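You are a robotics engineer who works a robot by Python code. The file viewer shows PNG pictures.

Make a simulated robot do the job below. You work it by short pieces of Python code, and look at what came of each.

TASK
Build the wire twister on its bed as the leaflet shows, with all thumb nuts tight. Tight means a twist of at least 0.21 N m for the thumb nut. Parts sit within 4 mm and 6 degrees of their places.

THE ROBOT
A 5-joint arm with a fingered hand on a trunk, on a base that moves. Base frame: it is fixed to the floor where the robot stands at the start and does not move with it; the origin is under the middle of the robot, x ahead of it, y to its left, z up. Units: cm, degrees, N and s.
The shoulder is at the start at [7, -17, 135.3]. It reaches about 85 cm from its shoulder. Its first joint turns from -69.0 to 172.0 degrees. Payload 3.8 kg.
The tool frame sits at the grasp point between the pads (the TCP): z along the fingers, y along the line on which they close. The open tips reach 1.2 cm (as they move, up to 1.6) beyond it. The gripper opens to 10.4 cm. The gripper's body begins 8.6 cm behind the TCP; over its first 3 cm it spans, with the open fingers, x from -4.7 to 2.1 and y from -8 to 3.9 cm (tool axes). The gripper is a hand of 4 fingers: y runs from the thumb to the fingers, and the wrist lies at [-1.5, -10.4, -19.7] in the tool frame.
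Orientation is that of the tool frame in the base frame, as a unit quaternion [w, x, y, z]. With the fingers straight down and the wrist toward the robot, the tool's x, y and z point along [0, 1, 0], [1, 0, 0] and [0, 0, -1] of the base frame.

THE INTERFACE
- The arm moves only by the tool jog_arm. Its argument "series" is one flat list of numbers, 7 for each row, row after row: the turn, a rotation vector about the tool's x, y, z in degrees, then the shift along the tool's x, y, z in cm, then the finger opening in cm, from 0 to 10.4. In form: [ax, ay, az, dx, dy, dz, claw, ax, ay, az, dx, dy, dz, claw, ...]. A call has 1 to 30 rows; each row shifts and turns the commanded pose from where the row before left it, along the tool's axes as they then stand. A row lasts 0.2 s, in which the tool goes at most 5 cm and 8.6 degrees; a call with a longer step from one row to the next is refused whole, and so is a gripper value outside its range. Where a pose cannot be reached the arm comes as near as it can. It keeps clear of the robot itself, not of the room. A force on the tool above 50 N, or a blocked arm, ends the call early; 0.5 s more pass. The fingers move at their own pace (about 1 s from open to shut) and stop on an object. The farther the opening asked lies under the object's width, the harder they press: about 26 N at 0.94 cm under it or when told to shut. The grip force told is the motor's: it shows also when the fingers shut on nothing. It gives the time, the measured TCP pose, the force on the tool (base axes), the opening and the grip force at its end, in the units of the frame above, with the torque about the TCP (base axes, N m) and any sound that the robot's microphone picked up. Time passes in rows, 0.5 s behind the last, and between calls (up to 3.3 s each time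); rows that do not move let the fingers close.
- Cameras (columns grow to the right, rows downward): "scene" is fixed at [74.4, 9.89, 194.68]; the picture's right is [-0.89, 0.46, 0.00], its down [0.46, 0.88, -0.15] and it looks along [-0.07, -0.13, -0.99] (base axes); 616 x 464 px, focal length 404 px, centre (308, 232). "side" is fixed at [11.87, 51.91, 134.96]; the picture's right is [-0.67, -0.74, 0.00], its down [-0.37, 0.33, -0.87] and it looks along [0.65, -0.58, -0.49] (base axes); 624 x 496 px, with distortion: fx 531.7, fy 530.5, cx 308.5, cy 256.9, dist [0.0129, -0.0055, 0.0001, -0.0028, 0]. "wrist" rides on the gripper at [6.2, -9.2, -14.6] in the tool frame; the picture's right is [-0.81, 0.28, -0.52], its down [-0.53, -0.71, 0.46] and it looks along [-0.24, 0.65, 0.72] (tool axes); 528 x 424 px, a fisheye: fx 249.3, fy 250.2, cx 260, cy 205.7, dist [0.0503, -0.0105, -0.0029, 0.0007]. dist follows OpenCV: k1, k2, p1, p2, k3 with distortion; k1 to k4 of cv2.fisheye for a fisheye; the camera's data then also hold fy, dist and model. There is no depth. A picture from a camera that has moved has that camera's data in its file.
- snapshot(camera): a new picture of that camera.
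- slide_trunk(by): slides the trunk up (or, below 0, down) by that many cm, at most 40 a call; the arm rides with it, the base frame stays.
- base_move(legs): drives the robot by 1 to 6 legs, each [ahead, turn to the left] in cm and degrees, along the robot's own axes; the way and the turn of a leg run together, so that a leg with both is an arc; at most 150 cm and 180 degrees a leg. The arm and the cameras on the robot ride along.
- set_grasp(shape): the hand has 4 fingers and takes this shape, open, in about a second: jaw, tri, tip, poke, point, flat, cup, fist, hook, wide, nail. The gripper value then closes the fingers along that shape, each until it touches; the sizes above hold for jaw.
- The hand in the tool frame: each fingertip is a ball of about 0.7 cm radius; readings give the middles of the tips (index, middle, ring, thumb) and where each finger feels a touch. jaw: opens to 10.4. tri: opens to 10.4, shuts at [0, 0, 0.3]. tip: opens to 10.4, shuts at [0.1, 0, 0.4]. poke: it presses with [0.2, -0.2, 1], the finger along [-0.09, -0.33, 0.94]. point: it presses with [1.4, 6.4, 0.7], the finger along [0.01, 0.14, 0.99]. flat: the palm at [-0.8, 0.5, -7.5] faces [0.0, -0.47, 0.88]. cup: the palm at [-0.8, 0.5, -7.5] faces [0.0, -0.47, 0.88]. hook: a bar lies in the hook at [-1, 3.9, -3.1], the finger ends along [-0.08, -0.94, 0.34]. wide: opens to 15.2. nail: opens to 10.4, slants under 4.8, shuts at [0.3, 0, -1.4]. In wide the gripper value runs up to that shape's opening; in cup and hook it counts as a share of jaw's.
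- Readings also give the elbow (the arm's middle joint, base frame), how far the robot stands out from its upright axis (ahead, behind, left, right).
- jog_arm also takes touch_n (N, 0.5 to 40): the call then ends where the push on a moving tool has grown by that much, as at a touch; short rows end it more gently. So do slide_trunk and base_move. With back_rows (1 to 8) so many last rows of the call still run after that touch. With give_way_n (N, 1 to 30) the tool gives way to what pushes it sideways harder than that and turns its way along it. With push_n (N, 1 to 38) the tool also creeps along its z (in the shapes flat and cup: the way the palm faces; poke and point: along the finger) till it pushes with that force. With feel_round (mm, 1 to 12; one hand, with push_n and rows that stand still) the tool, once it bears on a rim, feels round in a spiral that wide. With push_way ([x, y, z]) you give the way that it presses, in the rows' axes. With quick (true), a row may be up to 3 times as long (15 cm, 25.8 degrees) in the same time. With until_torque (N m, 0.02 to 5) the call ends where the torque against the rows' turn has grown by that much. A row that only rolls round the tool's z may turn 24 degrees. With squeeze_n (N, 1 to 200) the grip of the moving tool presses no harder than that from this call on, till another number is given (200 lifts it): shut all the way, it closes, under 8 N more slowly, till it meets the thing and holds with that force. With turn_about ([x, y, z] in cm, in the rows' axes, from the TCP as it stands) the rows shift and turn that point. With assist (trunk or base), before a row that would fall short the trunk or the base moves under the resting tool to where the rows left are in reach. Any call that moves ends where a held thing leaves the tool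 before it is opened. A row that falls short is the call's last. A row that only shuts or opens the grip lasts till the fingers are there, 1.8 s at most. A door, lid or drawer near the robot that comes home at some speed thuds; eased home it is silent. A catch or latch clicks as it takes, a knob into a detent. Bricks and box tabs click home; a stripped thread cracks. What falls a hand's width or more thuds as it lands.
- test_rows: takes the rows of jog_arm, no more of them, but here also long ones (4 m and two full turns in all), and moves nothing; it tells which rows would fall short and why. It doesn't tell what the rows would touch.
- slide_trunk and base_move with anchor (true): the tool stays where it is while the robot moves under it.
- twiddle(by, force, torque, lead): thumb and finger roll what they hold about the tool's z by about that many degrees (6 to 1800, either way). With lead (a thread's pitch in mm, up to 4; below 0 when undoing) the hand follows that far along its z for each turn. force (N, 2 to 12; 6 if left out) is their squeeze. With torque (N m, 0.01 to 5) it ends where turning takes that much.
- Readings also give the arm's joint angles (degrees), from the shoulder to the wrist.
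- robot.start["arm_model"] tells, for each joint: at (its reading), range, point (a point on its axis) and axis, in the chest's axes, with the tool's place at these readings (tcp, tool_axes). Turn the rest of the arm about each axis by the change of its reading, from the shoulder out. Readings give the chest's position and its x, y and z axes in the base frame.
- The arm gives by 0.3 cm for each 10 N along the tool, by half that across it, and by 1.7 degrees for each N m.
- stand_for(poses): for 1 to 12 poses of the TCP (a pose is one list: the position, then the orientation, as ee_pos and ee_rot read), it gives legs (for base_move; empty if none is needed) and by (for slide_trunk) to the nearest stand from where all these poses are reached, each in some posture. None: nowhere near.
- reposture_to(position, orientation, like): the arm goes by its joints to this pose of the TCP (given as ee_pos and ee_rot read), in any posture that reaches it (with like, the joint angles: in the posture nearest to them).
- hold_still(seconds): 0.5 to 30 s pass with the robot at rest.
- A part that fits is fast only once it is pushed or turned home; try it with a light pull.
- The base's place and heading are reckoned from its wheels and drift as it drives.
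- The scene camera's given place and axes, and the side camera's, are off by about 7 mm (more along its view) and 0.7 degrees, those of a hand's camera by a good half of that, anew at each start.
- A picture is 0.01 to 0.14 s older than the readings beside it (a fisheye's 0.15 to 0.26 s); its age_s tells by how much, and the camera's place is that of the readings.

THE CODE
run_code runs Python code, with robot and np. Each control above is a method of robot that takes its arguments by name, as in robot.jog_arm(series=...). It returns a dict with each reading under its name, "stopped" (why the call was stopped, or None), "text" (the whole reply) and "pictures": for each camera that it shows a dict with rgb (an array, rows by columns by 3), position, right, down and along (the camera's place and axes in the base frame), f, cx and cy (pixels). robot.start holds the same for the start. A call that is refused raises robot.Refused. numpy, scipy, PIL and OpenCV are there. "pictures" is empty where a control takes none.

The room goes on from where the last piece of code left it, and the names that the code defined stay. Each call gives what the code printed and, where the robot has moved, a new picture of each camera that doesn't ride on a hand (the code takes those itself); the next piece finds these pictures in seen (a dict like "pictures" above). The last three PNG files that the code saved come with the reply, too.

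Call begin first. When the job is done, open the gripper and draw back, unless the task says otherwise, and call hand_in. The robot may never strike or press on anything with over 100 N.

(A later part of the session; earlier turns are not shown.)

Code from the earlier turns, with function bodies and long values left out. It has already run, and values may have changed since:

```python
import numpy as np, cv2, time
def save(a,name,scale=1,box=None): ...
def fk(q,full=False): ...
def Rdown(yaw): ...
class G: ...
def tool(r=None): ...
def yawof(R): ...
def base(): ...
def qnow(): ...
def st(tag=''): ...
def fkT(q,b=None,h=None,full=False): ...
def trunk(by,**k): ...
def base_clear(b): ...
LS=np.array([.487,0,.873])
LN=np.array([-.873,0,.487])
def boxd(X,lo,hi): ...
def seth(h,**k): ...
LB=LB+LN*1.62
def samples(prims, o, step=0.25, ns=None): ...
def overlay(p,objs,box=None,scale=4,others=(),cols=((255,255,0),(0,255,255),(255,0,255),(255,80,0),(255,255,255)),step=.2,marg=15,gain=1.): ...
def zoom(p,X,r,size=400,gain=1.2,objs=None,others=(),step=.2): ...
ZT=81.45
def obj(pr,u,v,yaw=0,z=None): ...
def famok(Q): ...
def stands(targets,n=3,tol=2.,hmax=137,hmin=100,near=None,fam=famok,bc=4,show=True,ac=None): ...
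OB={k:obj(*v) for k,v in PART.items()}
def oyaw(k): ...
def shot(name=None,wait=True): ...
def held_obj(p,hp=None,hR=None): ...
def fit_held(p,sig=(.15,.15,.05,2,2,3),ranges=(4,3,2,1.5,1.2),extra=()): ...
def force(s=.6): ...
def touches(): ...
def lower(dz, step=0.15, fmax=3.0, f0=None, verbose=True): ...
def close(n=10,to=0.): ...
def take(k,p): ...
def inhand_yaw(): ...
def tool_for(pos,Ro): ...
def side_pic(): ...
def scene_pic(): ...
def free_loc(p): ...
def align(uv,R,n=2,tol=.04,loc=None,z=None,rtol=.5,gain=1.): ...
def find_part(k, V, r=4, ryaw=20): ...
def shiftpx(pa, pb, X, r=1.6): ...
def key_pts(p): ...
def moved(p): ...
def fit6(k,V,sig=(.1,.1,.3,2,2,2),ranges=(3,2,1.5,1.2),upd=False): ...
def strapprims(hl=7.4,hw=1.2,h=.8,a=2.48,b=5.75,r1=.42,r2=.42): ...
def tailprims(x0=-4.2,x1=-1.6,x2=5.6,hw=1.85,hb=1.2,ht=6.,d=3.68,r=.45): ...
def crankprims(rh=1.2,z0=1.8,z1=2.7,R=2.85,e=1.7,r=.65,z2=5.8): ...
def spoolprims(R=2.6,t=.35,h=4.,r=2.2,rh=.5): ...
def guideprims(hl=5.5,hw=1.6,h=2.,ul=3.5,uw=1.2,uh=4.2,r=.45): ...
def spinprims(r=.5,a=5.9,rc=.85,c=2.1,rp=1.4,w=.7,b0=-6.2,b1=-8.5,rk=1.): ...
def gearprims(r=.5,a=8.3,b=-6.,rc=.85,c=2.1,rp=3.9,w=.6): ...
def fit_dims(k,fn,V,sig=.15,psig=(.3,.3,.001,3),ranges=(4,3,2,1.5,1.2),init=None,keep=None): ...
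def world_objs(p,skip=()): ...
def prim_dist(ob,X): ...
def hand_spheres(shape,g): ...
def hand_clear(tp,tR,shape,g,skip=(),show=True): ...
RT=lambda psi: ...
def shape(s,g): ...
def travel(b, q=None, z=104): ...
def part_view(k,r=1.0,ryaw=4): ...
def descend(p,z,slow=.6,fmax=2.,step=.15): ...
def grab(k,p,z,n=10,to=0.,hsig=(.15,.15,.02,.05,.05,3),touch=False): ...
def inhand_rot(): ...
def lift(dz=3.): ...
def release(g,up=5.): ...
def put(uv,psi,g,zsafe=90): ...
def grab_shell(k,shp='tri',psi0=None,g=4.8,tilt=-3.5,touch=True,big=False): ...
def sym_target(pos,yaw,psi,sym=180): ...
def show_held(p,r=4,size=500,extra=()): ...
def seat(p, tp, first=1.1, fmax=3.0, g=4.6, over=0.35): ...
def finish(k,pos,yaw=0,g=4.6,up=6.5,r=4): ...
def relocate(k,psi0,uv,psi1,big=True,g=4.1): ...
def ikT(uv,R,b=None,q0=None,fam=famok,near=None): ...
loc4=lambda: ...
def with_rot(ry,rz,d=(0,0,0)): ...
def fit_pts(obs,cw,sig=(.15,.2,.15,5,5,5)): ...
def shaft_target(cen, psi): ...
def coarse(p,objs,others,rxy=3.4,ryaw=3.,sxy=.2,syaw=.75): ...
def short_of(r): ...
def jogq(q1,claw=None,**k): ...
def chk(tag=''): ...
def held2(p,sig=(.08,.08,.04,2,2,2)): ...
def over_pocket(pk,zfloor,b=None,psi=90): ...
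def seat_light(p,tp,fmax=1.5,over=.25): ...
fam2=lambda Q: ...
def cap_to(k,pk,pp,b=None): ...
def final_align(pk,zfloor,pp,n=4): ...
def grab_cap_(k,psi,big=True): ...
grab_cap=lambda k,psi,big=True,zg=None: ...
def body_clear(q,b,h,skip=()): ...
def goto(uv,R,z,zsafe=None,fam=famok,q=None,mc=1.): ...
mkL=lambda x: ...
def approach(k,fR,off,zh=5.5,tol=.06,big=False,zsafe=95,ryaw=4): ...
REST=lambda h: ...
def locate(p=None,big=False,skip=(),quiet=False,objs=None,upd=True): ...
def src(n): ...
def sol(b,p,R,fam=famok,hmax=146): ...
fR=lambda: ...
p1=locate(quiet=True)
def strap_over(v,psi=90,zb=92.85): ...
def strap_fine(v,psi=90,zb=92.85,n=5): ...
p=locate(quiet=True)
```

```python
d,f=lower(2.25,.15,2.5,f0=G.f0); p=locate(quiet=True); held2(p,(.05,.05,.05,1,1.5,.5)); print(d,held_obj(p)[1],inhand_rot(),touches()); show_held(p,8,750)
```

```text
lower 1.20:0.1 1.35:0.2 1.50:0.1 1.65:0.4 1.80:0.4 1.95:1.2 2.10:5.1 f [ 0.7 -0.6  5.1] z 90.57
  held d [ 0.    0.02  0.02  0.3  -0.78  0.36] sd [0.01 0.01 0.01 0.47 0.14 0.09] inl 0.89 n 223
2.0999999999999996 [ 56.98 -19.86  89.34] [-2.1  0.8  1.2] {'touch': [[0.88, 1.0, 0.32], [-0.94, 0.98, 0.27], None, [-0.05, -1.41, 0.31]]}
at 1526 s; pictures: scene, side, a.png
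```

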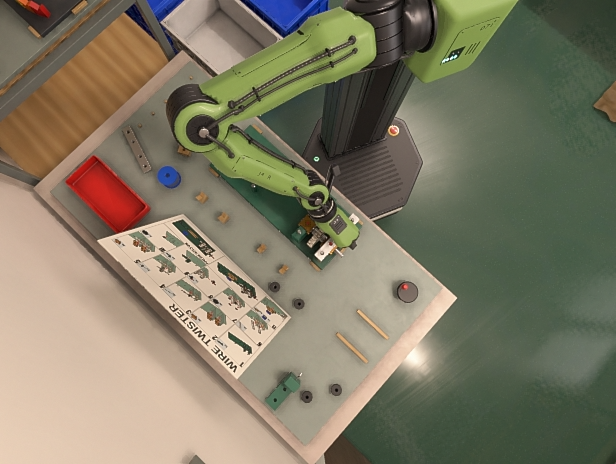

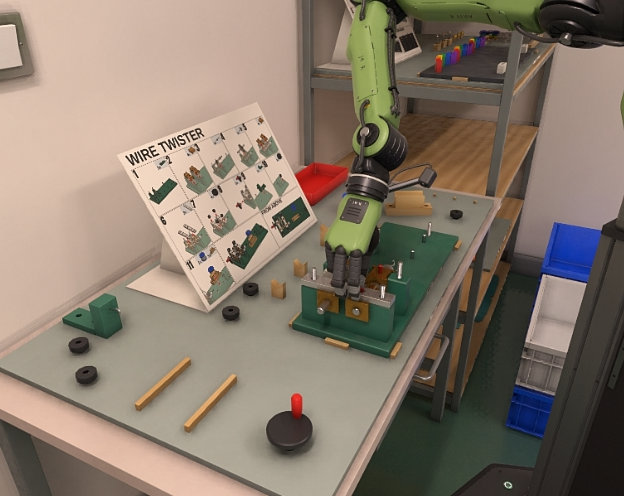

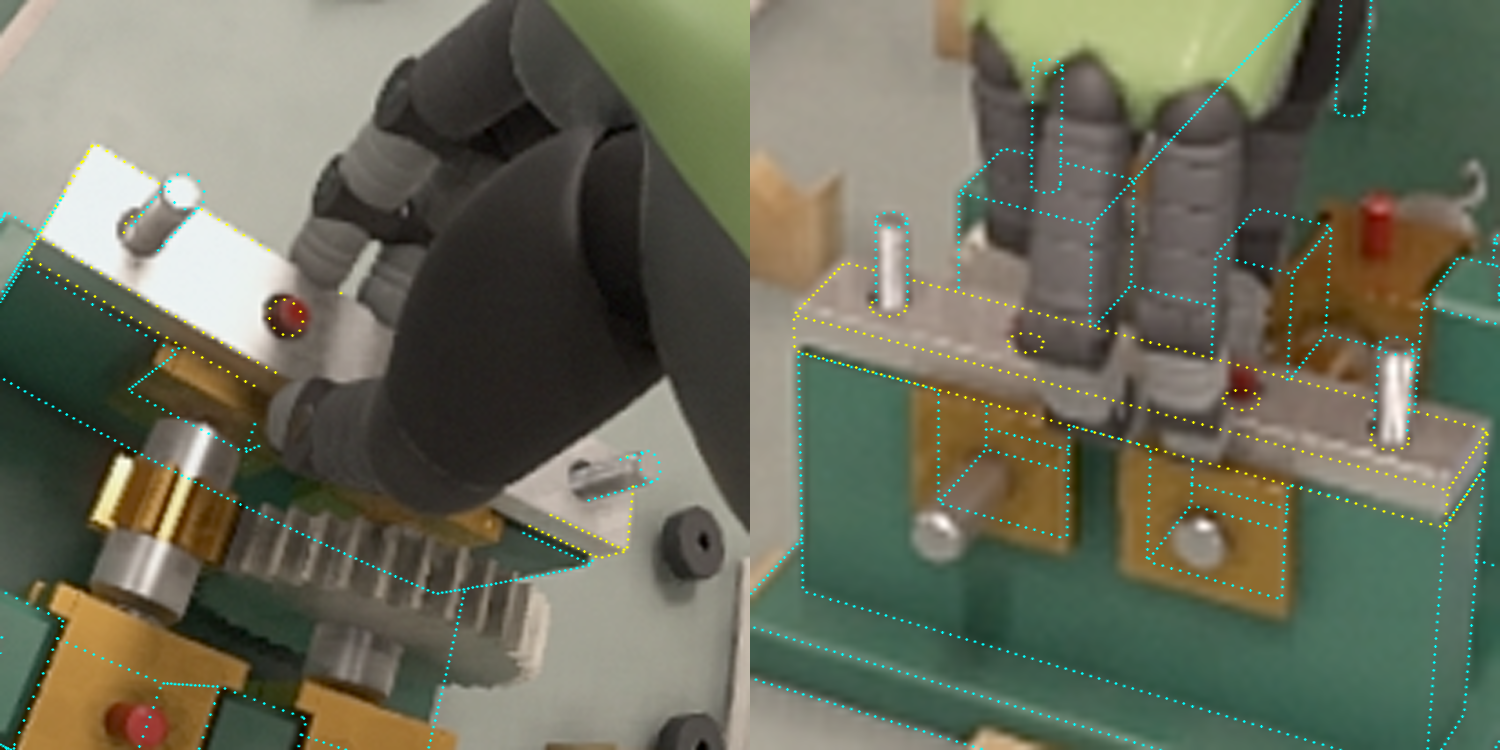

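```python
trunk(.08); finish('S1',(57,-20,89.33),0,g=2.9,up=7,r=8)
def stand_list(T,n=8,skip=(),**k):
    out=[]
    for b in stands(T,n,show=False,**k):
        S=[sol(b,*t,fam=k.get('fam',famok),hmax=148) for t in T]; print(b,'base clear %.1f'%base_clear(b),[(s[0].round().astype(int).tolist(),int(s[1]),int(s[2]),'%.1f %s'%body_clear(s[0],b,s[1]+.8,skip=skip)) for s in S]); out.append(b)
    return out
stand_list([(np.array([76.55,-79.73,82.55]),Rdown(-18.6))],skip=['S2'],hmax=140)
```

```text
fit6 S1 [-0.03  0.15 -0.02 -0.46 -0.27 -0.  ] sd [0.01 0.01 0.02 0.65 0.18 0.1 ] inl 0.91 n 252
[ 14. -39.  60.] base clear 9.9 [([-51, 55, 38, 6, 120], 137, 13, '0.8 table')]
[ 14. -27.  50.] base clear 9.3 [([-58, 67, 28, 24, 126], 126, 7, '0.8 table')]
[  8. -51.  80.] base clear 13.8 [([-58, 50, 35, 4, 137], 136, 8, '0.8 table')]
[ 17. -39.  40.] base clear 6.3 [([-61, 78, 72, -14, 129], 132, 4, '0.8 table')]
[ 17. -24.  30.] base clear 6.9 [([-62, 88, 50, 13, 130], 123, 3, '0.8 table')]
[ 23. -21.   0.] base clear 6.0 [([-62, 123, 67, 9, 139], 114, 4, '0.8 table')]
at 1533 s; pictures: scene, side, a.png
```

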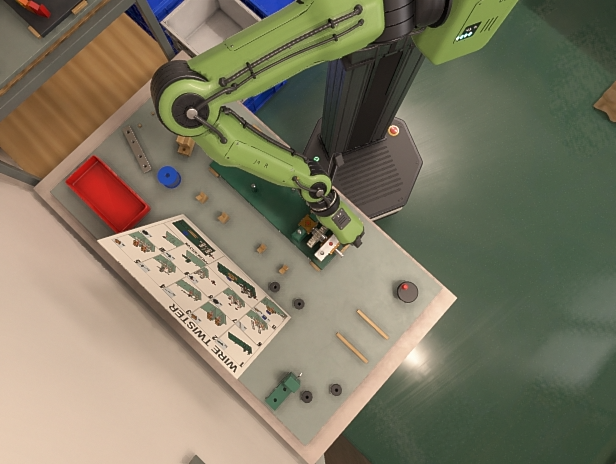

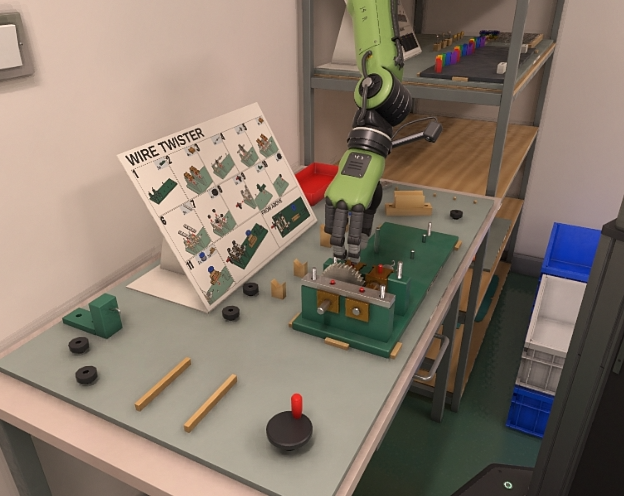

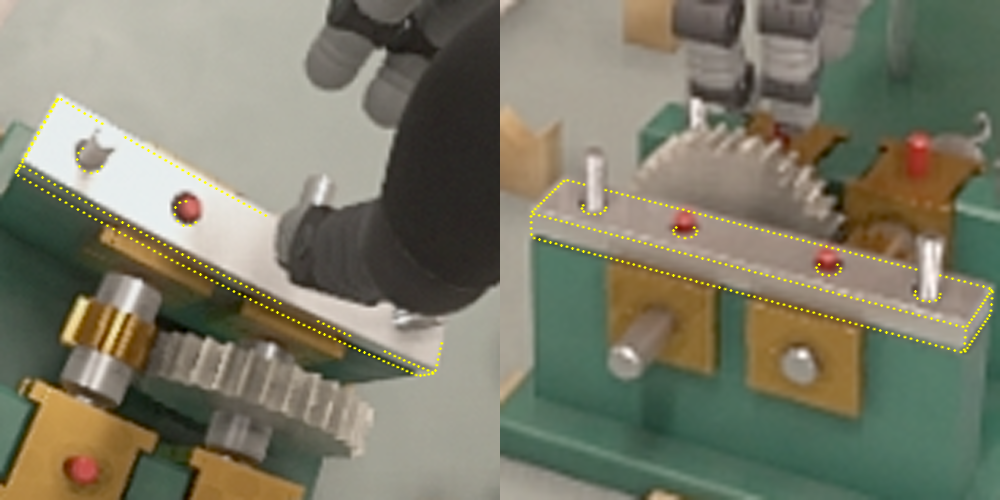

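```python
OB['S1']=obj(OB['S1'][0],56.98,-19.87,0,89.32)
def body_clear(q,b,h,skip=(),allv=False):
    p,R,P=fkT(q,b,h,True); shp=G.r['shape'] if G.r['shape'] in('tip','tri','jaw') else 'jaw'; S=hand_spheres(shp,max(G.r['finger_gap'],0)); X=S[:,:3]@R.T+p; r=S[:,3]
    if G.held:
        Y=samples(OB[G.held][0],np.array([0,0,50.]),1.)[0]; X=np.r_[X,(Y@G.hR.T+G.hp)@R.T+p]; r=np.r_[r,np.zeros(len(Y))]
    X=np.r_[X,np.linspace(P[3],P[2],7),np.linspace(P[2],P[1],7)]; r=np.r_[r,np.full(7,6.),np.full(7,7.5)]
    d=X-LB; out={'leaf':(boxd(np.c_[d@LS,d[:,1],d@LN],(1,-42,-.5),(31.6,.2,.2))-r).min(),'stand':(boxd(X,(90,-45,70),(101,-26,96))-r).min(),'rack':(boxd(X,(44,-200,0),(110,-91.5,200))-r).min(),'wall':(105-X[:,0]-r).min(),'table':(boxd(X,(45,-92,60),(104,15.5,ZT))-r).min()}
    for n,o in OB.items():
        if n!=G.held and n not in skip: out[n]=(prim_dist(o,X)-r).min()
    out={k:float(v) for k,v in out.items() if k not in skip}
    if allv: return [(k,round(v,1)) for k,v in sorted(out.items(),key=lambda a:a[1])[:4]]
    k=min(out,key=out.get); return float(out[k]),k
R=Rdown(-18.6); tp=np.array([76.55,-79.73,82.55])+1.6*R[:,0]
for b in [base(),(14,-39,60),(17,-33,50),(15,-30,50),(17,-36,45),(17,-39,40)]:
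    q,h,m=sol(b,tp,R,hmax=148); print(np.round(b,1),None if q is None else (q.round(),round(h),round(m),body_clear(q,np.array(b,float),h,['S2','table'],True),fkT(q,np.array(b,float),h,True)[2][2].round()))
```

```text
[ 14.  -37.   64.2] (array([-49.,  52.,  27.,  14., 121.]), 137, 7, [('tray', 3.2), ('SP', 7.6), ('GU', 8.2), ('rack', 8.4)], array([ 50., -62., 121.]))
[ 14 -39  60] (array([-52.,  56.,  42.,   3., 122.]), 137, 14, [('tray', 3.2), ('SP', 7.6), ('GU', 8.2), ('rack', 8.4)], array([ 50., -67., 123.]))
[ 17 -33  50] (array([-53.,  62.,  47.,   4., 119.]), 135, 13, [('tray', 3.2), ('SP', 7.6), ('GU', 8.2), ('rack', 8.4)], array([ 50., -66., 123.]))
[ 15 -30  50] (array([-57.,  66.,  41.,  12., 124.]), 131, 9, [('tray', 3.2), ('SP', 7.6), ('GU', 8.2), ('rack', 8.4)], array([ 50., -63., 121.]))
[ 17 -36  45] (array([-58.,  70.,  62.,  -7., 124.]), 134, 8, [('tray', 3.2), ('SP', 7.6), ('GU', 8.2), ('rack', 8.4)], array([ 51., -71., 125.]))
[ 17 -39  40] (array([-63.,  81.,  75., -16., 132.]), 132, 3, [('tray', 3.2), ('SP', 7.6), ('GU', 8.2), ('rack', 8.4)], array([ 52., -75., 127.]))
at 1533 s; pictures: none, as the robot has not moved
```

```python
travel((16,-32,51),z=101); p=locate(big=True); print(base()); shape('tri',3.7)
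q0=qnow(); q1=ikT(tp,R); print(q1,[round(148.6+fk(q0+(q1-q0)*t)[0][2],1) for t in np.linspace(0,1,8)])
print(goto(tp,R,94,zsafe=95)); st(); p=shot(); d=scene_pic()
save(overlay(p,[OB[k] for k in ('S2','SP','GU','tray','N5')],(0,0,528,424),2),'a.png')
```

```text
drove to [ 16.  -32.1  51.3]
  loc d [ 0.04 -0.15 -0.22  0.07 -0.13 -0.17] sd [0.01 0.01 0.03] inl 0.85 n 874
[ 16.01 -32.01  51.11]
[-54.49  62.46  42.91   7.57 121.1 ] [np.float64(108.4), np.float64(105.2), np.float64(102.4), np.float64(100.1), np.float64(98.3), np.float64(97.2), np.float64(96.8), np.float64(97.3)]
(2.8549190670052846, 'leaf')
 p [ 76.97 -78.38  94.01] yaw -18.7 tilt [ 0.4 -0. ] base [ 16.  -32.1  51.1] h 145.5 q [-53  62  42   7 120] F [ 0.3  0.5 -0.6] M [-0.05  0.04  0.03] gap 3.62 grip 0.1
at 1546 s; pictures: scene, side, a.png
```

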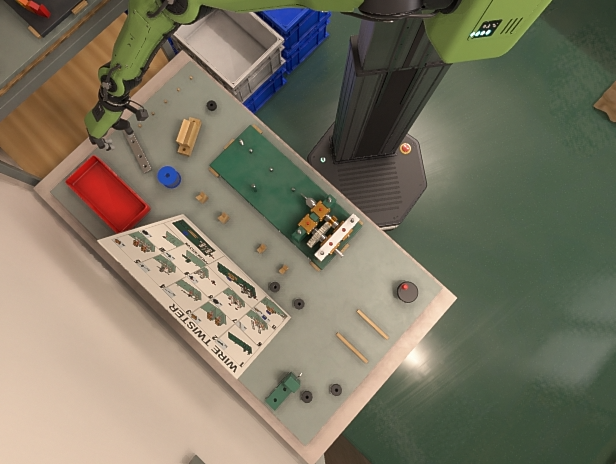

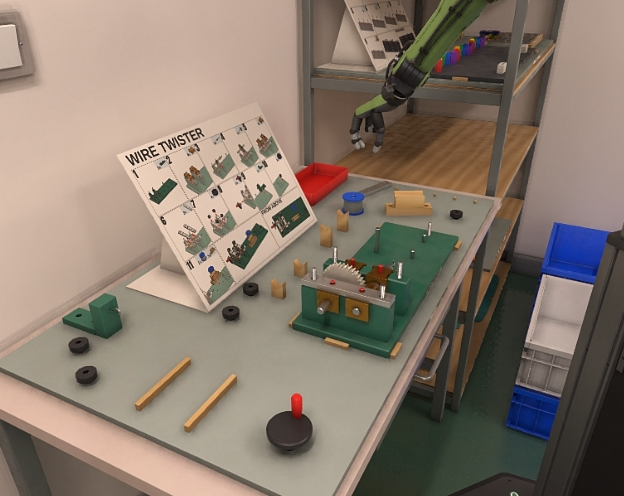

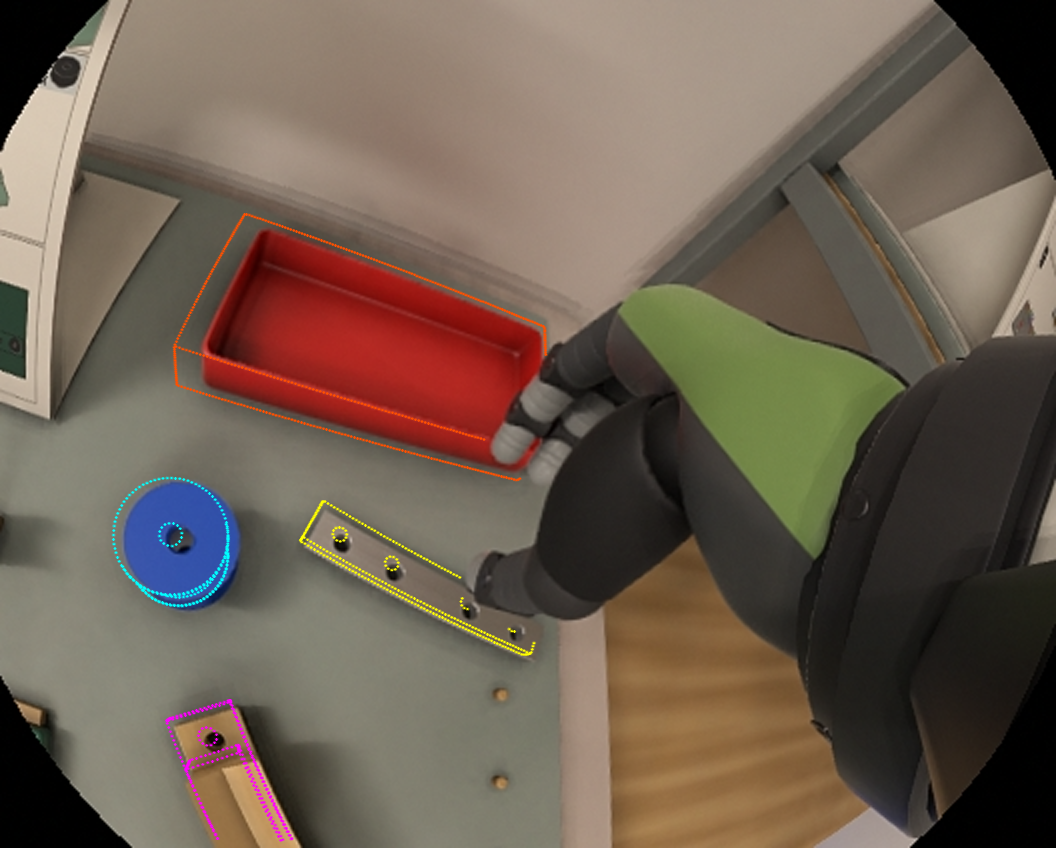

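```python
OB['S2']=(OB['S1'][0],)+OB['S2'][1:]
find_part('S2',[p],1.5,4); fit6('S2',[p],(.3,.3,.3,.2,.2,2),upd=True)
def s2_tg():
    R=Rdown(oyaw('S2')-90); return OB['S2'][1]+1.6*R[:,0]+[0,0,1.1],R
def s2_loc():
    p=shot(); fit6('S2',[p],(.3,.3,.2,.1,.1,1.5),upd=True); return p
p=align(s2_tg,None,2,tol=.1,loc=s2_loc); trunk(88-tool()[0][2],touch_n=4); p=align(s2_tg,None,4,tol=.06,loc=s2_loc); print(OB['S2'][1],oyaw('S2'))
save(zoom(p,OB['S2'][1],9,700,objs=[OB['S2']]),'a.png')
```

```text
found S2 [ 76.02 -79.91  81.45] yaw 71.2 inl 0.96 n 178
  fit6 S2 [-0.03  0.01  0.1  -0.   -0.04  0.02] sd [0.03 0.02 0.09 0.2  0.2  0.12] inl 0.96 n 179
  fit6 S2 [ 0.03 -0.01 -0.03  0.   -0.01  0.05] sd [0.02 0.02 0.08 0.1  0.1  0.11] inl 0.96 n 180
  fit6 S2 [ 0.01  0.11  0.01 -0.   -0.01 -0.  ] sd [0.03 0.02 0.11 0.1  0.1  0.12] inl 0.96 n 162
  align (-0.53 -0.05) (-0.08 -0.07) rot [0.02 0.03 0.02] z 93.95 inl 0.85
  fit6 S2 [-0.07 -0.03  0.04  0.   -0.   -0.08] sd [0.03 0.02 0.08 0.1  0.1  0.14] inl 0.93 n 134
  fit6 S2 [ 0.01  0.06 -0.    0.    0.    0.05] sd [0.03 0.02 0.07 0.1  0.1  0.15] inl 0.91 n 130
  align (-0.08 -0.01) (-0.05 -0.05) rot [-0.01 -0.1   0.05] z 88.17 inl 0.85
[ 75.97 -79.78  81.57] 71.28494352143191
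at 1555 s; pictures: scene, side, a.png
```

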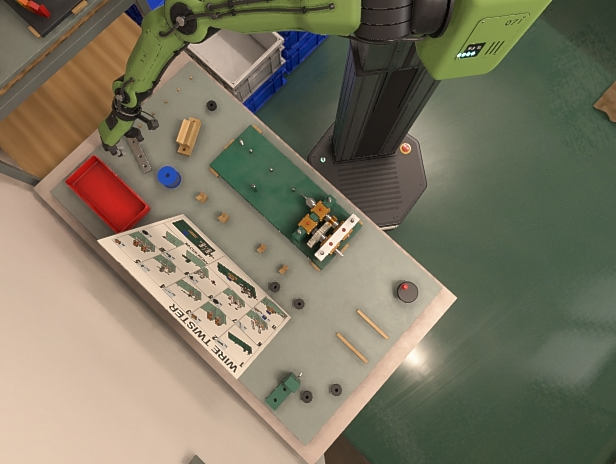

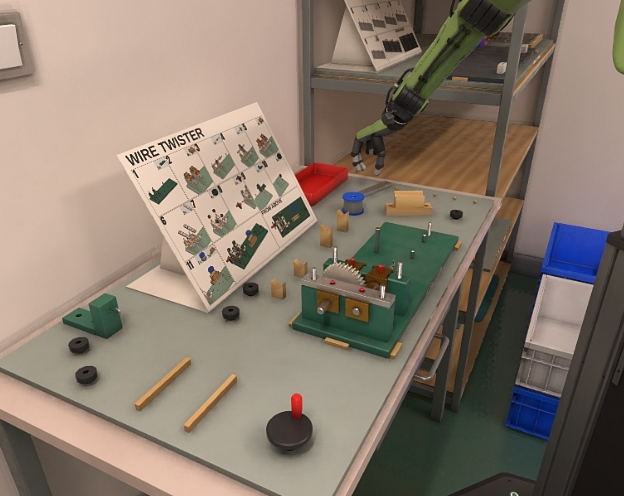

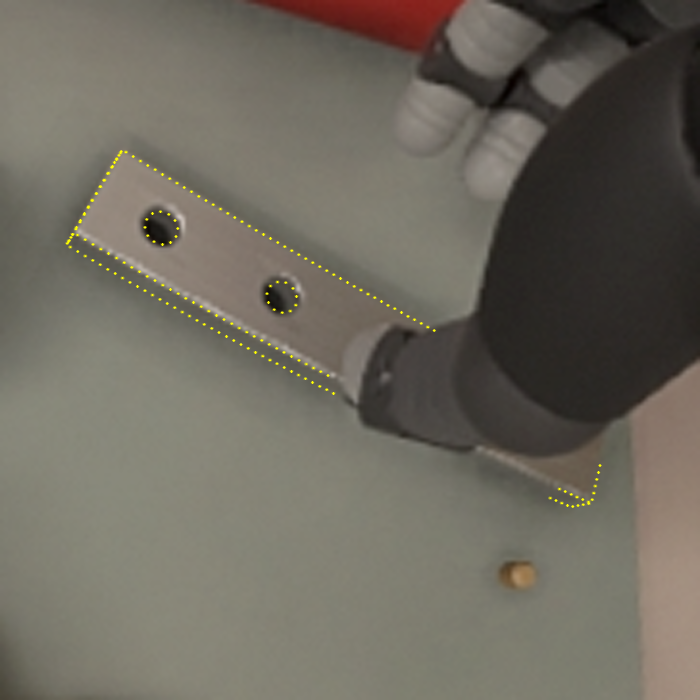

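```python
G.f0=np.zeros(3); d,f=descend(p,82.3,1.0,1.3,.1); print(touches()); trunk(.1)
p=shot(); close(14); take('S2',p); p1=shot(); fit_held(p1,(.15,.15,.05,.05,.05,2)); print(G.hp,inhand_rot())
lift(4); p=shot(); fit_held(p,(.1,.1,.05,3,2,2)); print(G.hp,inhand_rot()); show_held(p,9,700)
```

```text
lower 0.30:-0.2 0.40:-0.4 0.50:-0.1 0.60:-0.5 0.70:-0.2 0.80:-0.1 0.90:2.6 f [ 0.  -0.2  2.6] z 82.46
{'touch': [None, [-1.27, 2.39, 1.22], None, [0.3, -3.04, 1.22]]}
  closed gap 1.9 grip 14.1 F [ 0.5 -0.   1.4] {'touch': [[0.82, 1.08, 0.53], [-0.91, 1.1, 0.41], None, [0.05, -1.33, 0.29]]} [[0.8, 1.55, 0.44], [-0.82, 1.53, 0.43], [-2.54, -0.73, -5.98], [-0.03, -1.83, 0.3]]
  held d [-0.09 -0.12  0.01  0.   -0.    0.2 ] sd [0.01 0.02 0.03 0.05 0.05 0.09] inl 0.89 n 133
[-1.74 -0.23  0.89] [  0.   -0.  179.9]
  lifted, load [-0.1  0.2 -0.7] gap 1.85 {'touch': [[0.82, 1.09, 0.47], [-0.88, 1.1, 0.38], None, [-0.06, -1.28, 0.35]]}
  held d [-0.02  0.    0.02  0.36  0.74 -0.29] sd [0.01 0.03 0.04 0.71 0.36 0.22] inl 0.90 n 130
[-1.76 -0.23  0.92] [   0.4   -0.8 -179.8]
at 1574 s; pictures: scene, side, a.png
```

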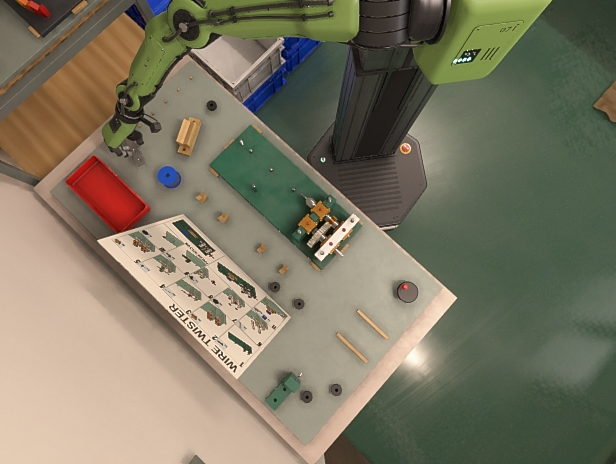

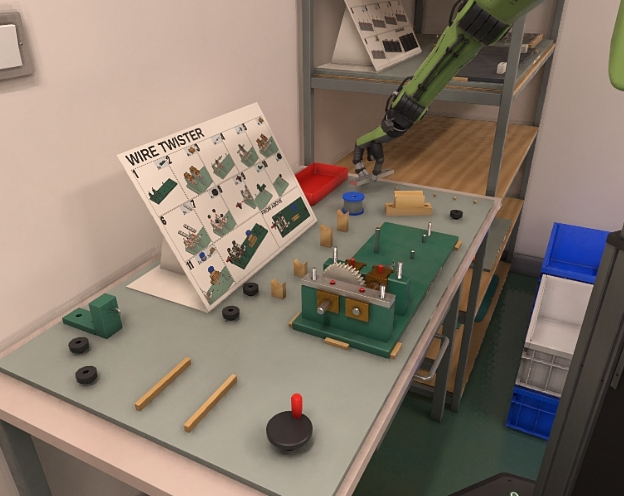

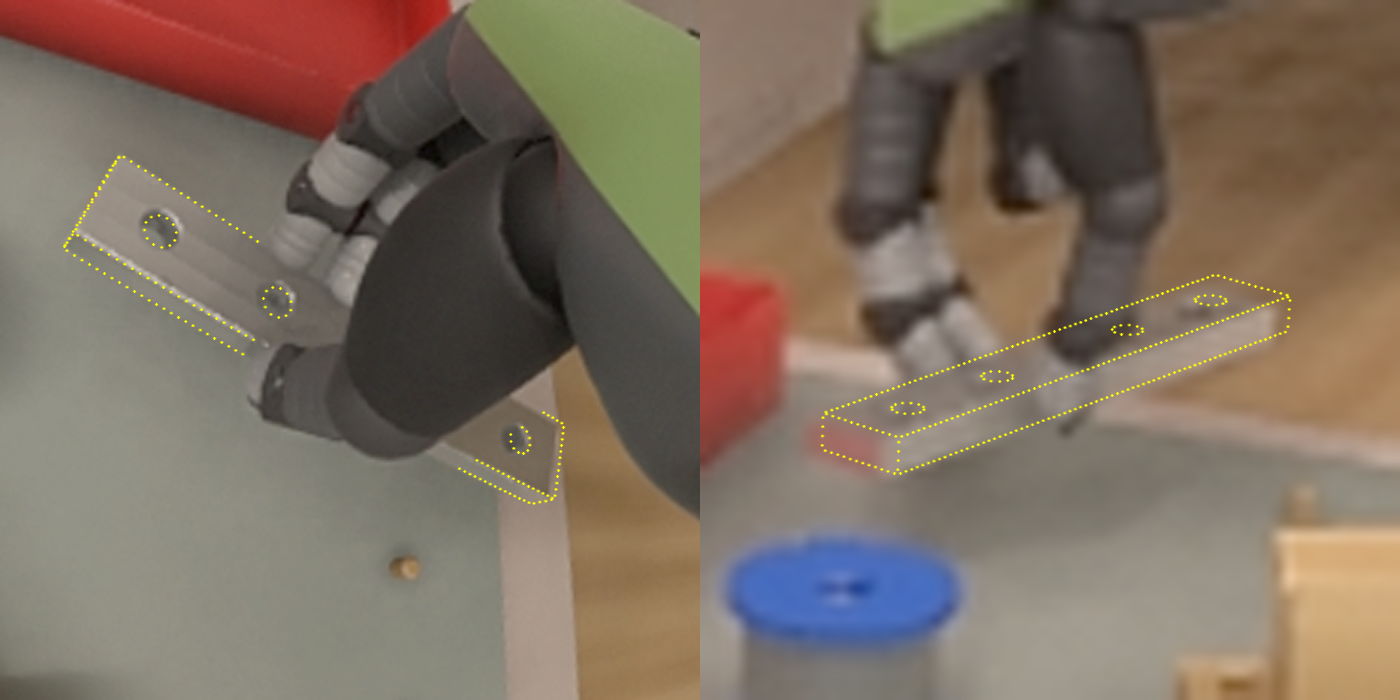

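```python
seth(148.5); st()
q1=np.array([-53,80,95,-5,75.]); print(fkT(q1)[0],yawof(fkT(q1)[1]))
q1=ikT((62,-45),Rdown(45)); print(q1, 148.5+fk(q1)[0][2])
print(goto((62,-45),Rdown(45),100,zsafe=95.5,q=q1,mc=2.)); p=locate(big=True); st()
stand_list([(np.array([55.3,-27.96,90.4]),Rdown(90))],4,skip=['table','bed','SH2','SH1','U1','U2','U3','U4'],hmax=130)
```

```text
p [ 76.55 -78.26  96.59] yaw -18.7 tilt [-0.1  0.2] base [ 15.9 -32.1  51.1] h 148.4 q [-54  62  43   7 120] F [-0.3  0.5 -0.9] M [ 0.   -0.02 -0.01] gap 1.84 grip 14.7 {'touch': [[0.76, 1.05, 0.36], [-0.95, 1.01, 0.4], None, [-0.12, -1.26, 0.31]]}
[ 74.38 -38.78  99.89] 55.089898985014244
[-49.88  48.02  90.19  -5.11  52.8 ] 88.96379664694221
Traceback (most recent call last):
  File "code124", line 4, in <module>
    print(goto((62,-45),Rdown(45),100,zsafe=95.5,q=q1,mc=2.)); p=locate(big=True); st()
          ~~~~^^^^^^^^^^^^^^^^^^^^^^^^^^^^^^^^^^^^^^^^^^^^^^
  File "code91", line 16, in goto
    if h>148.65: raise RuntimeError('trunk too short: %.1f'%h)
                 ^^^^^^^^^^^^^^^^^^^^^^^^^^^^^^^^^^^^^^^^^^^^^
RuntimeError: trunk too short: 156.1
at 1576 s; pictures: scene, side
```

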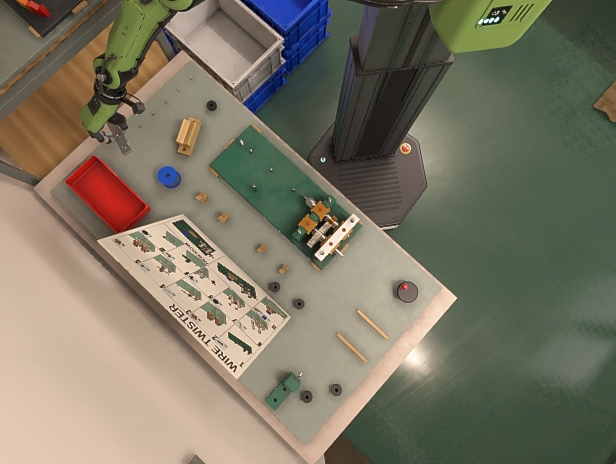

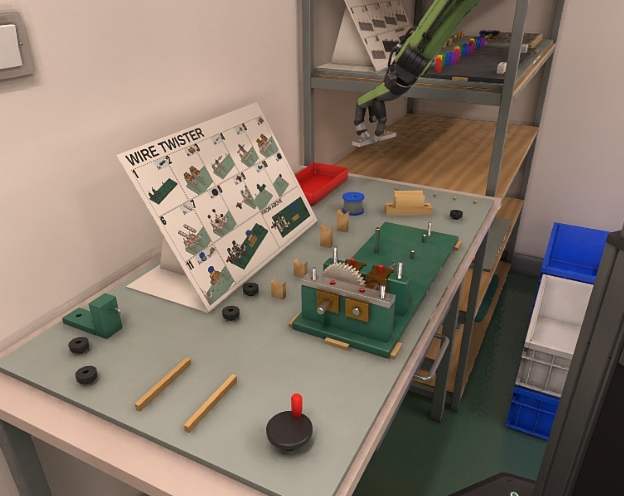

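```python
q1=ikT((57,-18),Rdown(80),q0=np.array([-54,97,127,-21,76.])); print(q1, 148.5+fk(q1)[0][2])
print(goto((57,-18),Rdown(80),103,zsafe=95.5,q=q1,mc=2.)); p=locate(big=True); st()
stand_list([(np.array([55.3,-27.96,90.4]),Rdown(90))],4,skip=['table','bed','SH2','SH1','U1','U2','U3','U4'],hmax=130)
```

```text
[-46.72 119.41 139.38 -29.87  97.09] 116.39002028583761
Traceback (most recent call last):
  File "code125", line 2, in <module>
    print(goto((57,-18),Rdown(80),103,zsafe=95.5,q=q1,mc=2.)); p=locate(big=True); st()
          ~~~~^^^^^^^^^^^^^^^^^^^^^^^^^^^^^^^^^^^^^^^^^^^^^^
  File "code91", line 19, in goto
    if c[0]<mc: raise RuntimeError('path clearance %.1f %s'%c)
                ^^^^^^^^^^^^^^^^^^^^^^^^^^^^^^^^^^^^^^^^^^^^^^
RuntimeError: path clearance 1.6 leaf
at 1576 s; pictures: none, as the robot has not moved
```

```python
def path_min(q0,q1,h,b=None,n=14,skip=()):
    b=base() if b is None else b
    return min(body_clear(q0+(q1-q0)*t,b,h,skip) for t in np.linspace(0,1,n)[1:])
q0=qnow(); res=[]
for u,v,psi in [(52,-30,70),(52,-25,60),(50,-35,70),(55,-35,90),(50,-30,50),(48,-30,60),(55,-25,70),(52,-40,90)]:
    q1=ikT((u,v),Rdown(psi))
    if q1 is None: continue
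    print(u,v,psi,q1.round(),round(148.4+fk(q1)[0][2],1),path_min(q0,q1,148.4))
```

```text
52 -30 70 [-59.  69. 136. -34.  53.] 104.5 (4.541925359362617, 'r4')
50 -35 70 [-63.  55. 126. -22.  39.] 98.9 (1.9453726274332157, 'bed')
55 -35 90 [-65.  78. 117.  -5.  44.] 99.9 (5.3995117990759045, 'bed')
50 -30 50 [-52.  39. 137. -48.  39.] 102.0 (0.0877695219352217, 'bed')
55 -25 70 [-54.  91. 141. -40.  76.] 110.1 (5.328637790065641, 'leaf')
at 1576 s; pictures: none, as the robot has not moved
```

```python
print(goto((55,-25),Rdown(70),104,zsafe=95.5,mc=2.)); p=locate(big=True); st()
stand_list([(np.array([55.3,-27.96,90.4]),Rdown(90))],4,skip=['table','bed','SH2','SH1','U1','U2','U3','U4'],hmax=130)
```

```text
(5.511327467700106, 'leaf')
  loc d [ 0.04 -0.05 -0.25  0.07 -0.14  0.08] sd [0.02 0.02 0.03] inl 0.83 n 815
 p [ 54.87 -24.97 104.07] yaw 70.4 tilt [-0.2 -0.2] base [ 16.1 -32.1  51.2] h 142.4 q [-54  91 141 -40  76] F [ 0.2 -0.3 -0.7] M [-0.   -0.01 -0.02] gap 1.89 grip 13.9 {'mean force': [0.17, 0.07, -0.57], 'touch': [[0.82, 1.11, 0.29], [-0.82, 1.08, 0.43], None, [-0.08, -1.3, 0.3]]}
[ 11. -36.  50.] base clear 12.3 [([-54, 104, 125, -11, 72], 129, 12, '2.2 L2')]
[ -1. -33.  50.] base clear 24.3 [([-53, 106, 100, 14, 74], 129, 12, '2.3 L2')]
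[  2. -45.  50.] base clear 20.2 [([-41, 127, 112, 7, 97], 118, 19, '2.2 L2')]
[ 11. -27.  30.] base clear 12.9 [([-45, 124, 127, 2, 77], 121, 16, '2.2 L2')]
at 1584 s; pictures: scene, side
```

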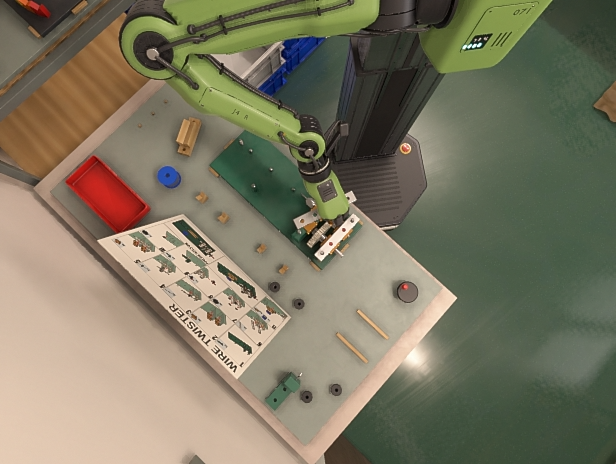

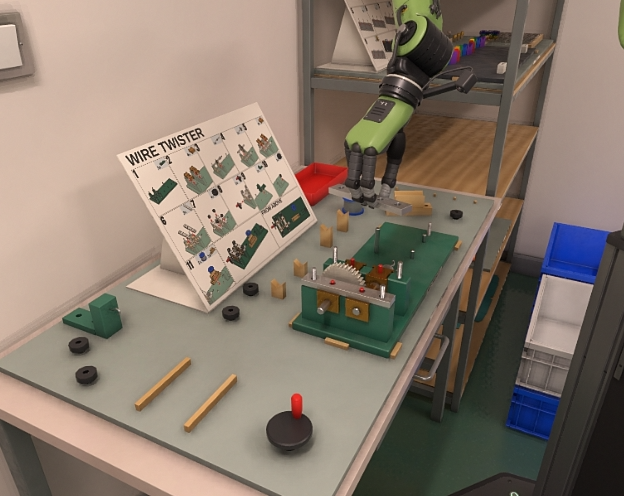

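```python
b=base()+[-10*np.cos(np.radians(51)),-10*np.sin(np.radians(51)),0]; print(sol(b,[55.3,-27.96,90.4],Rdown(90))); travel(b,z=103); p=locate(big=True)
p=strap_over(-27.96); show_held(p,8,750); print(G.hp)
```

```text
(array([-50.22, 111.78, 124.83, -10.87,  80.9 ]), np.float64(126.7820405859375), np.float64(15.77974110925129))
  drove to [  9.5 -40.3  51.1]
  loc d [ 0.1   0.22 -0.11 -0.08 -0.06  0.09] sd [0.03 0.05 0.06] inl 0.81 n 370
(4.050055924423073, 'bed')
  loc d [-0.1  -0.05 -0.17  0.01 -0.04 -0.02] sd [0.01 0.01 0.03] inl 0.81 n 583
  held d [-0.01 -0.06 -0.    0.62  0.9   1.19] sd [0.01 0.02 0.02 0.51 0.23 0.15] inl 0.83 n 186
  align (-0.10 -0.00) (0.01 0.01) rot [-0.12  0.18 -0.23] z 97.05 inl 0.79
  held d [-0.02 -0.01  0.03  0.77  0.46 -1.47] sd [0.01 0.02 0.02 0.52 0.19 0.14] inl 0.76 n 166
  holes off [[-0.01, -0.15, 92.82], [-0.02, 0.19, 92.77]]
  align (0.01 0.03) (-0.02 0.03) rot [-0.05 -0.25 -0.17] z 93.75 inl 0.81
  held d [ 0.02  0.05  0.03  0.3   0.69 -0.58] sd [0.01 0.01 0.02 0.46 0.17 0.11] inl 0.87 n 204
  holes off [[0.0, -0.05, 92.92], [-0.0, 0.11, 92.73]]
  align (-0.01 -0.01) (-0.04 -0.04) (-0.04 -0.04) (0.02 0.10) (0.01 0.02) rot [-0.02  0.03 -0.23] z 93.69 inl 0.80
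  held d [ 0.06  0.01  0.03 -1.    1.03 -0.18] sd [0.01 0.01 0.02 0.47 0.16 0.11] inl 0.83 n 189
  holes off [[-0.07, -0.05, 92.87], [-0.07, 0.05, 92.67]]
  align (0.06 0.03) (0.01 -0.01) (0.00 -0.02) rot [ 0.25  0.04 -0.18] z 93.75 inl 0.80
  held d [ 0.04 -0.    0.03  0.2   1.28  0.37] sd [0.01 0.01 0.02 0.46 0.16 0.12] inl 0.82 n 188
  holes off [[-0.04, 0.05, 92.95], [-0.04, 0.01, 92.7]]
  align (0.03 -0.05) (-0.02 -0.01) (-0.04 -0.01) (0.07 0.03) (-0.03 0.04) rot [0.41 0.05 0.2 ] z 93.69 inl 0.83
  held d [-0.02  0.03 -0.01 -0.17 -0.7  -0.45] sd [0.01 0.01 0.02 0.46 0.17 0.12] inl 0.86 n 194
  holes off [[0.05, -0.03, 92.74], [0.04, 0.02, 92.9]]
[-1.68 -0.21  1.02]
at 1616 s; pictures: scene, side, a.png
```

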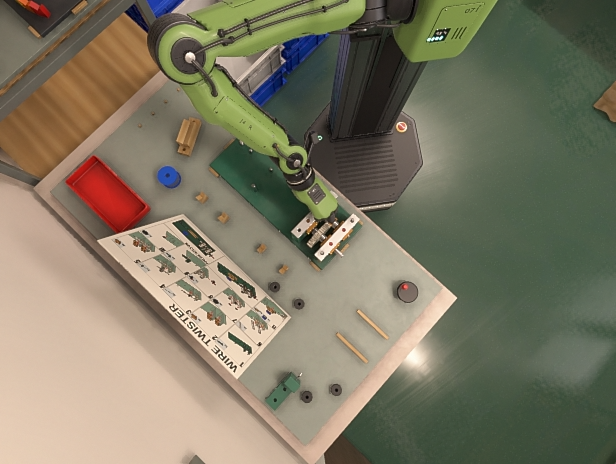

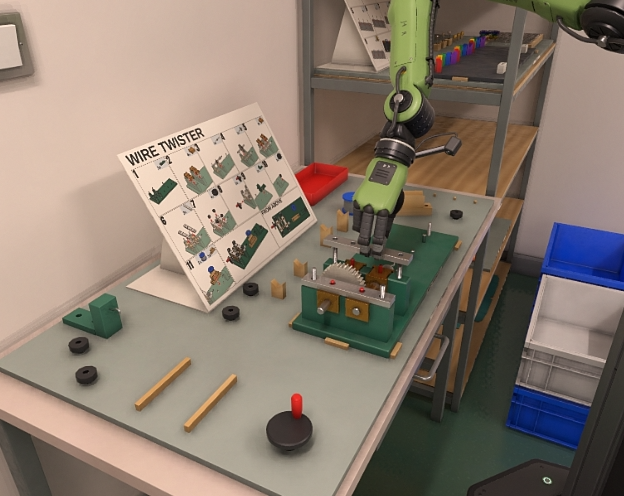

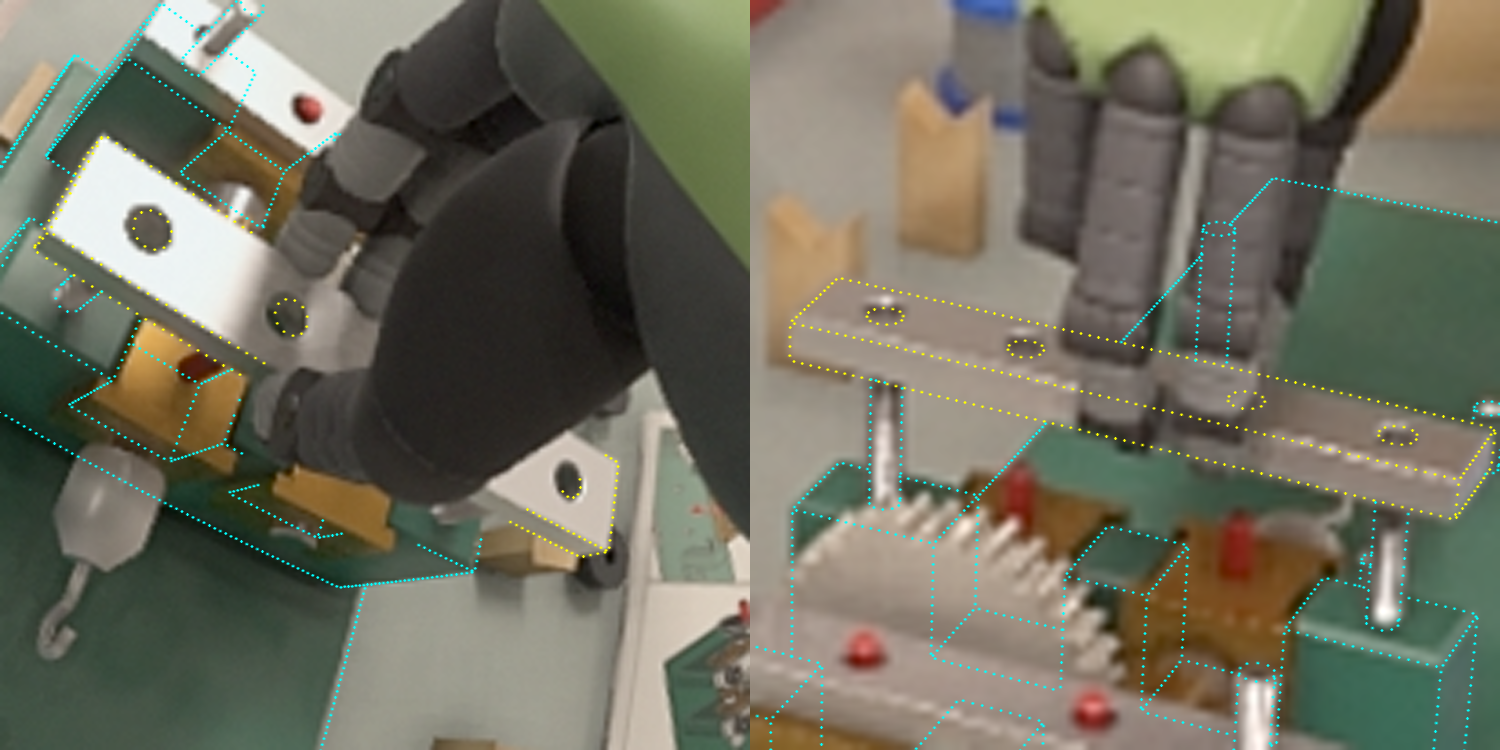

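```python
G.f0=force(1.5); print(G.f0)
d,f=lower(1.5,.15,1.3,f0=G.f0); p=locate(quiet=True); held2(p,(.05,.05,.03,1,1.5,.5)); print(held_obj(p)[1],inhand_rot(),touches())
if d>1.49 and f[2]<1.3:
    d,f=lower(2.25,.15,2.5,f0=G.f0); p=locate(quiet=True); held2(p,(.05,.05,.05,1,1.5,.5)); print(d,held_obj(p)[1],inhand_rot(),touches())
show_held(p,8,750)
```

```text
[-0.25 -0.12 -0.63]
  lower 0.60:-0.2 0.75:-0.3 0.90:0.5 1.05:-0.4 1.20:0.2 1.35:0.0 1.50:0.1 f [ 0.4 -0.7  0.1] z 92.45
  held d [-0.05 -0.03 -0.    1.17  0.34  0.67] sd [0.01 0.02 0.02 0.45 0.17 0.12] inl 0.83 n 188
[ 57.06 -28.05  91.41] [   2.2   -4.8 -179.5] {'touch': [[0.85, 1.1, 0.43], [-0.92, 1.05, 0.38], None, [0.03, -1.27, 0.26]]}
  lower 1.05:-0.2 1.20:-0.5 1.35:-0.4 1.50:-0.4 1.65:-0.4 1.80:0.0 1.95:3.6 f [ 0.1 -0.8  3.6] z 90.59
  held d [ 0.05 -0.02 -0.03 -0.09  0.2  -0.39] sd [0.01 0.01 0.02 0.47 0.16 0.11] inl 0.82 n 189
1.9499999999999995 [ 57.03 -27.96  89.58] [   2.1   -5.  -179.1] {'touch': [[0.9, 1.07, 0.4], [-0.86, 1.09, 0.39], None, [-0.04, -1.42, 0.3]]}
at 1644 s; pictures: scene, side, a.png
```

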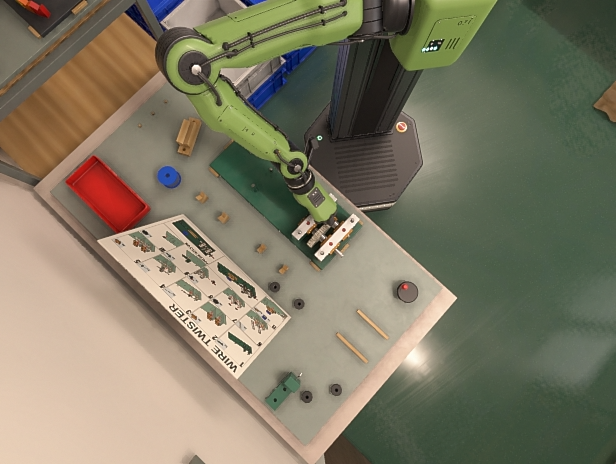

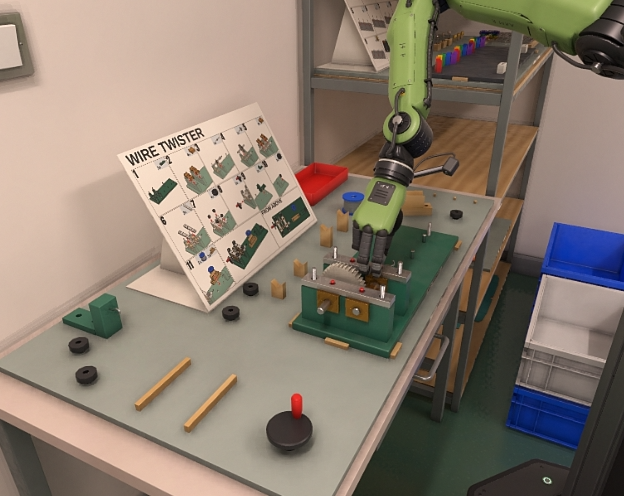

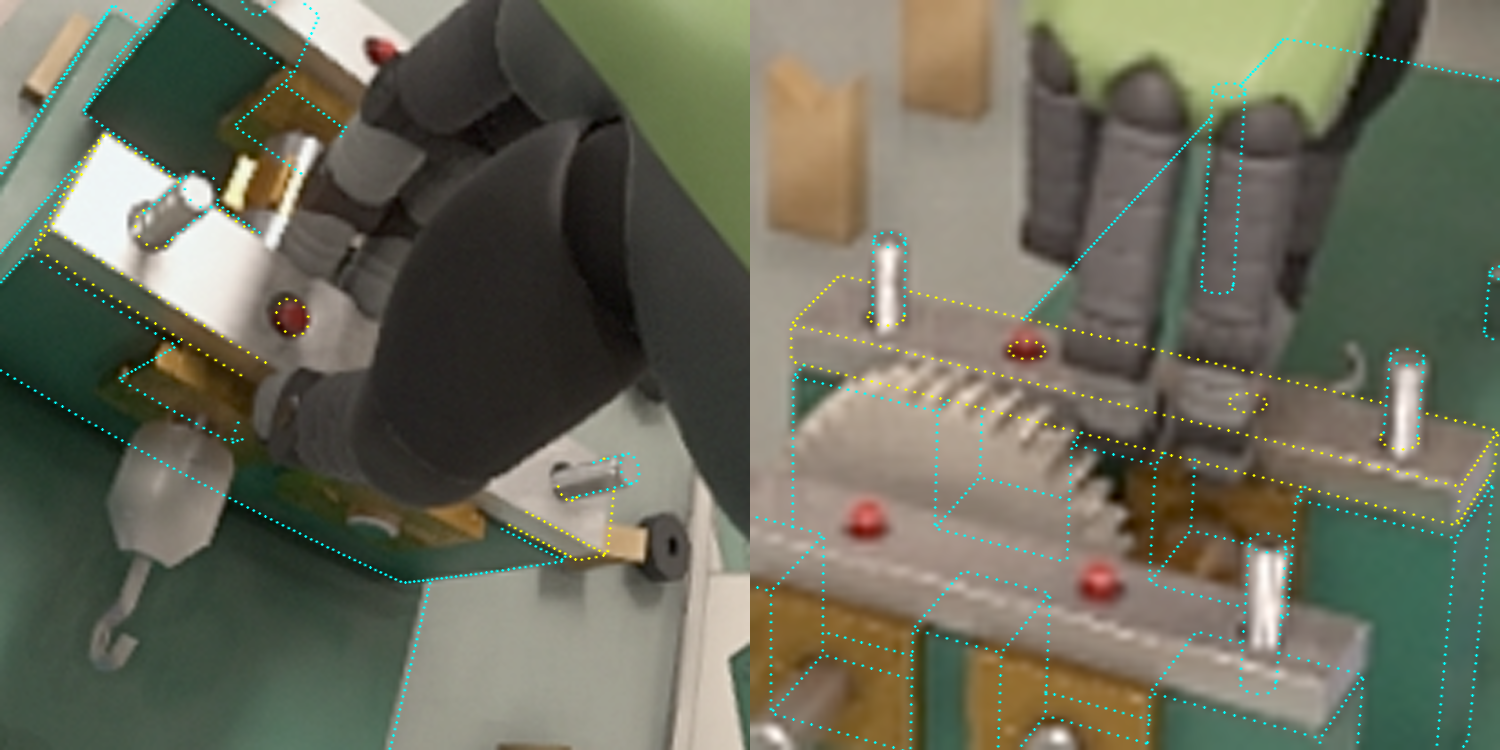

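```python
trunk(.06); finish('S2',(57,-27.96,89.33),0,g=2.8,up=7,r=8); fit6('S2',[G.last,side_pic()],upd=False)
```

```text
fit6 S2 [ 0.06  0.1  -0.02 -0.06 -0.44 -0.08] sd [0.02 0.02 0.02 0.7  0.25 0.12] inl 0.89 n 212
  fit6 S2 [ 0.06  0.1  -0.02 -0.06 -0.44 -0.08] sd [0.02 0.02 0.02 0.7  0.25 0.12] inl 0.89 n 212
at 1649 s; pictures: scene, side, a.png
```

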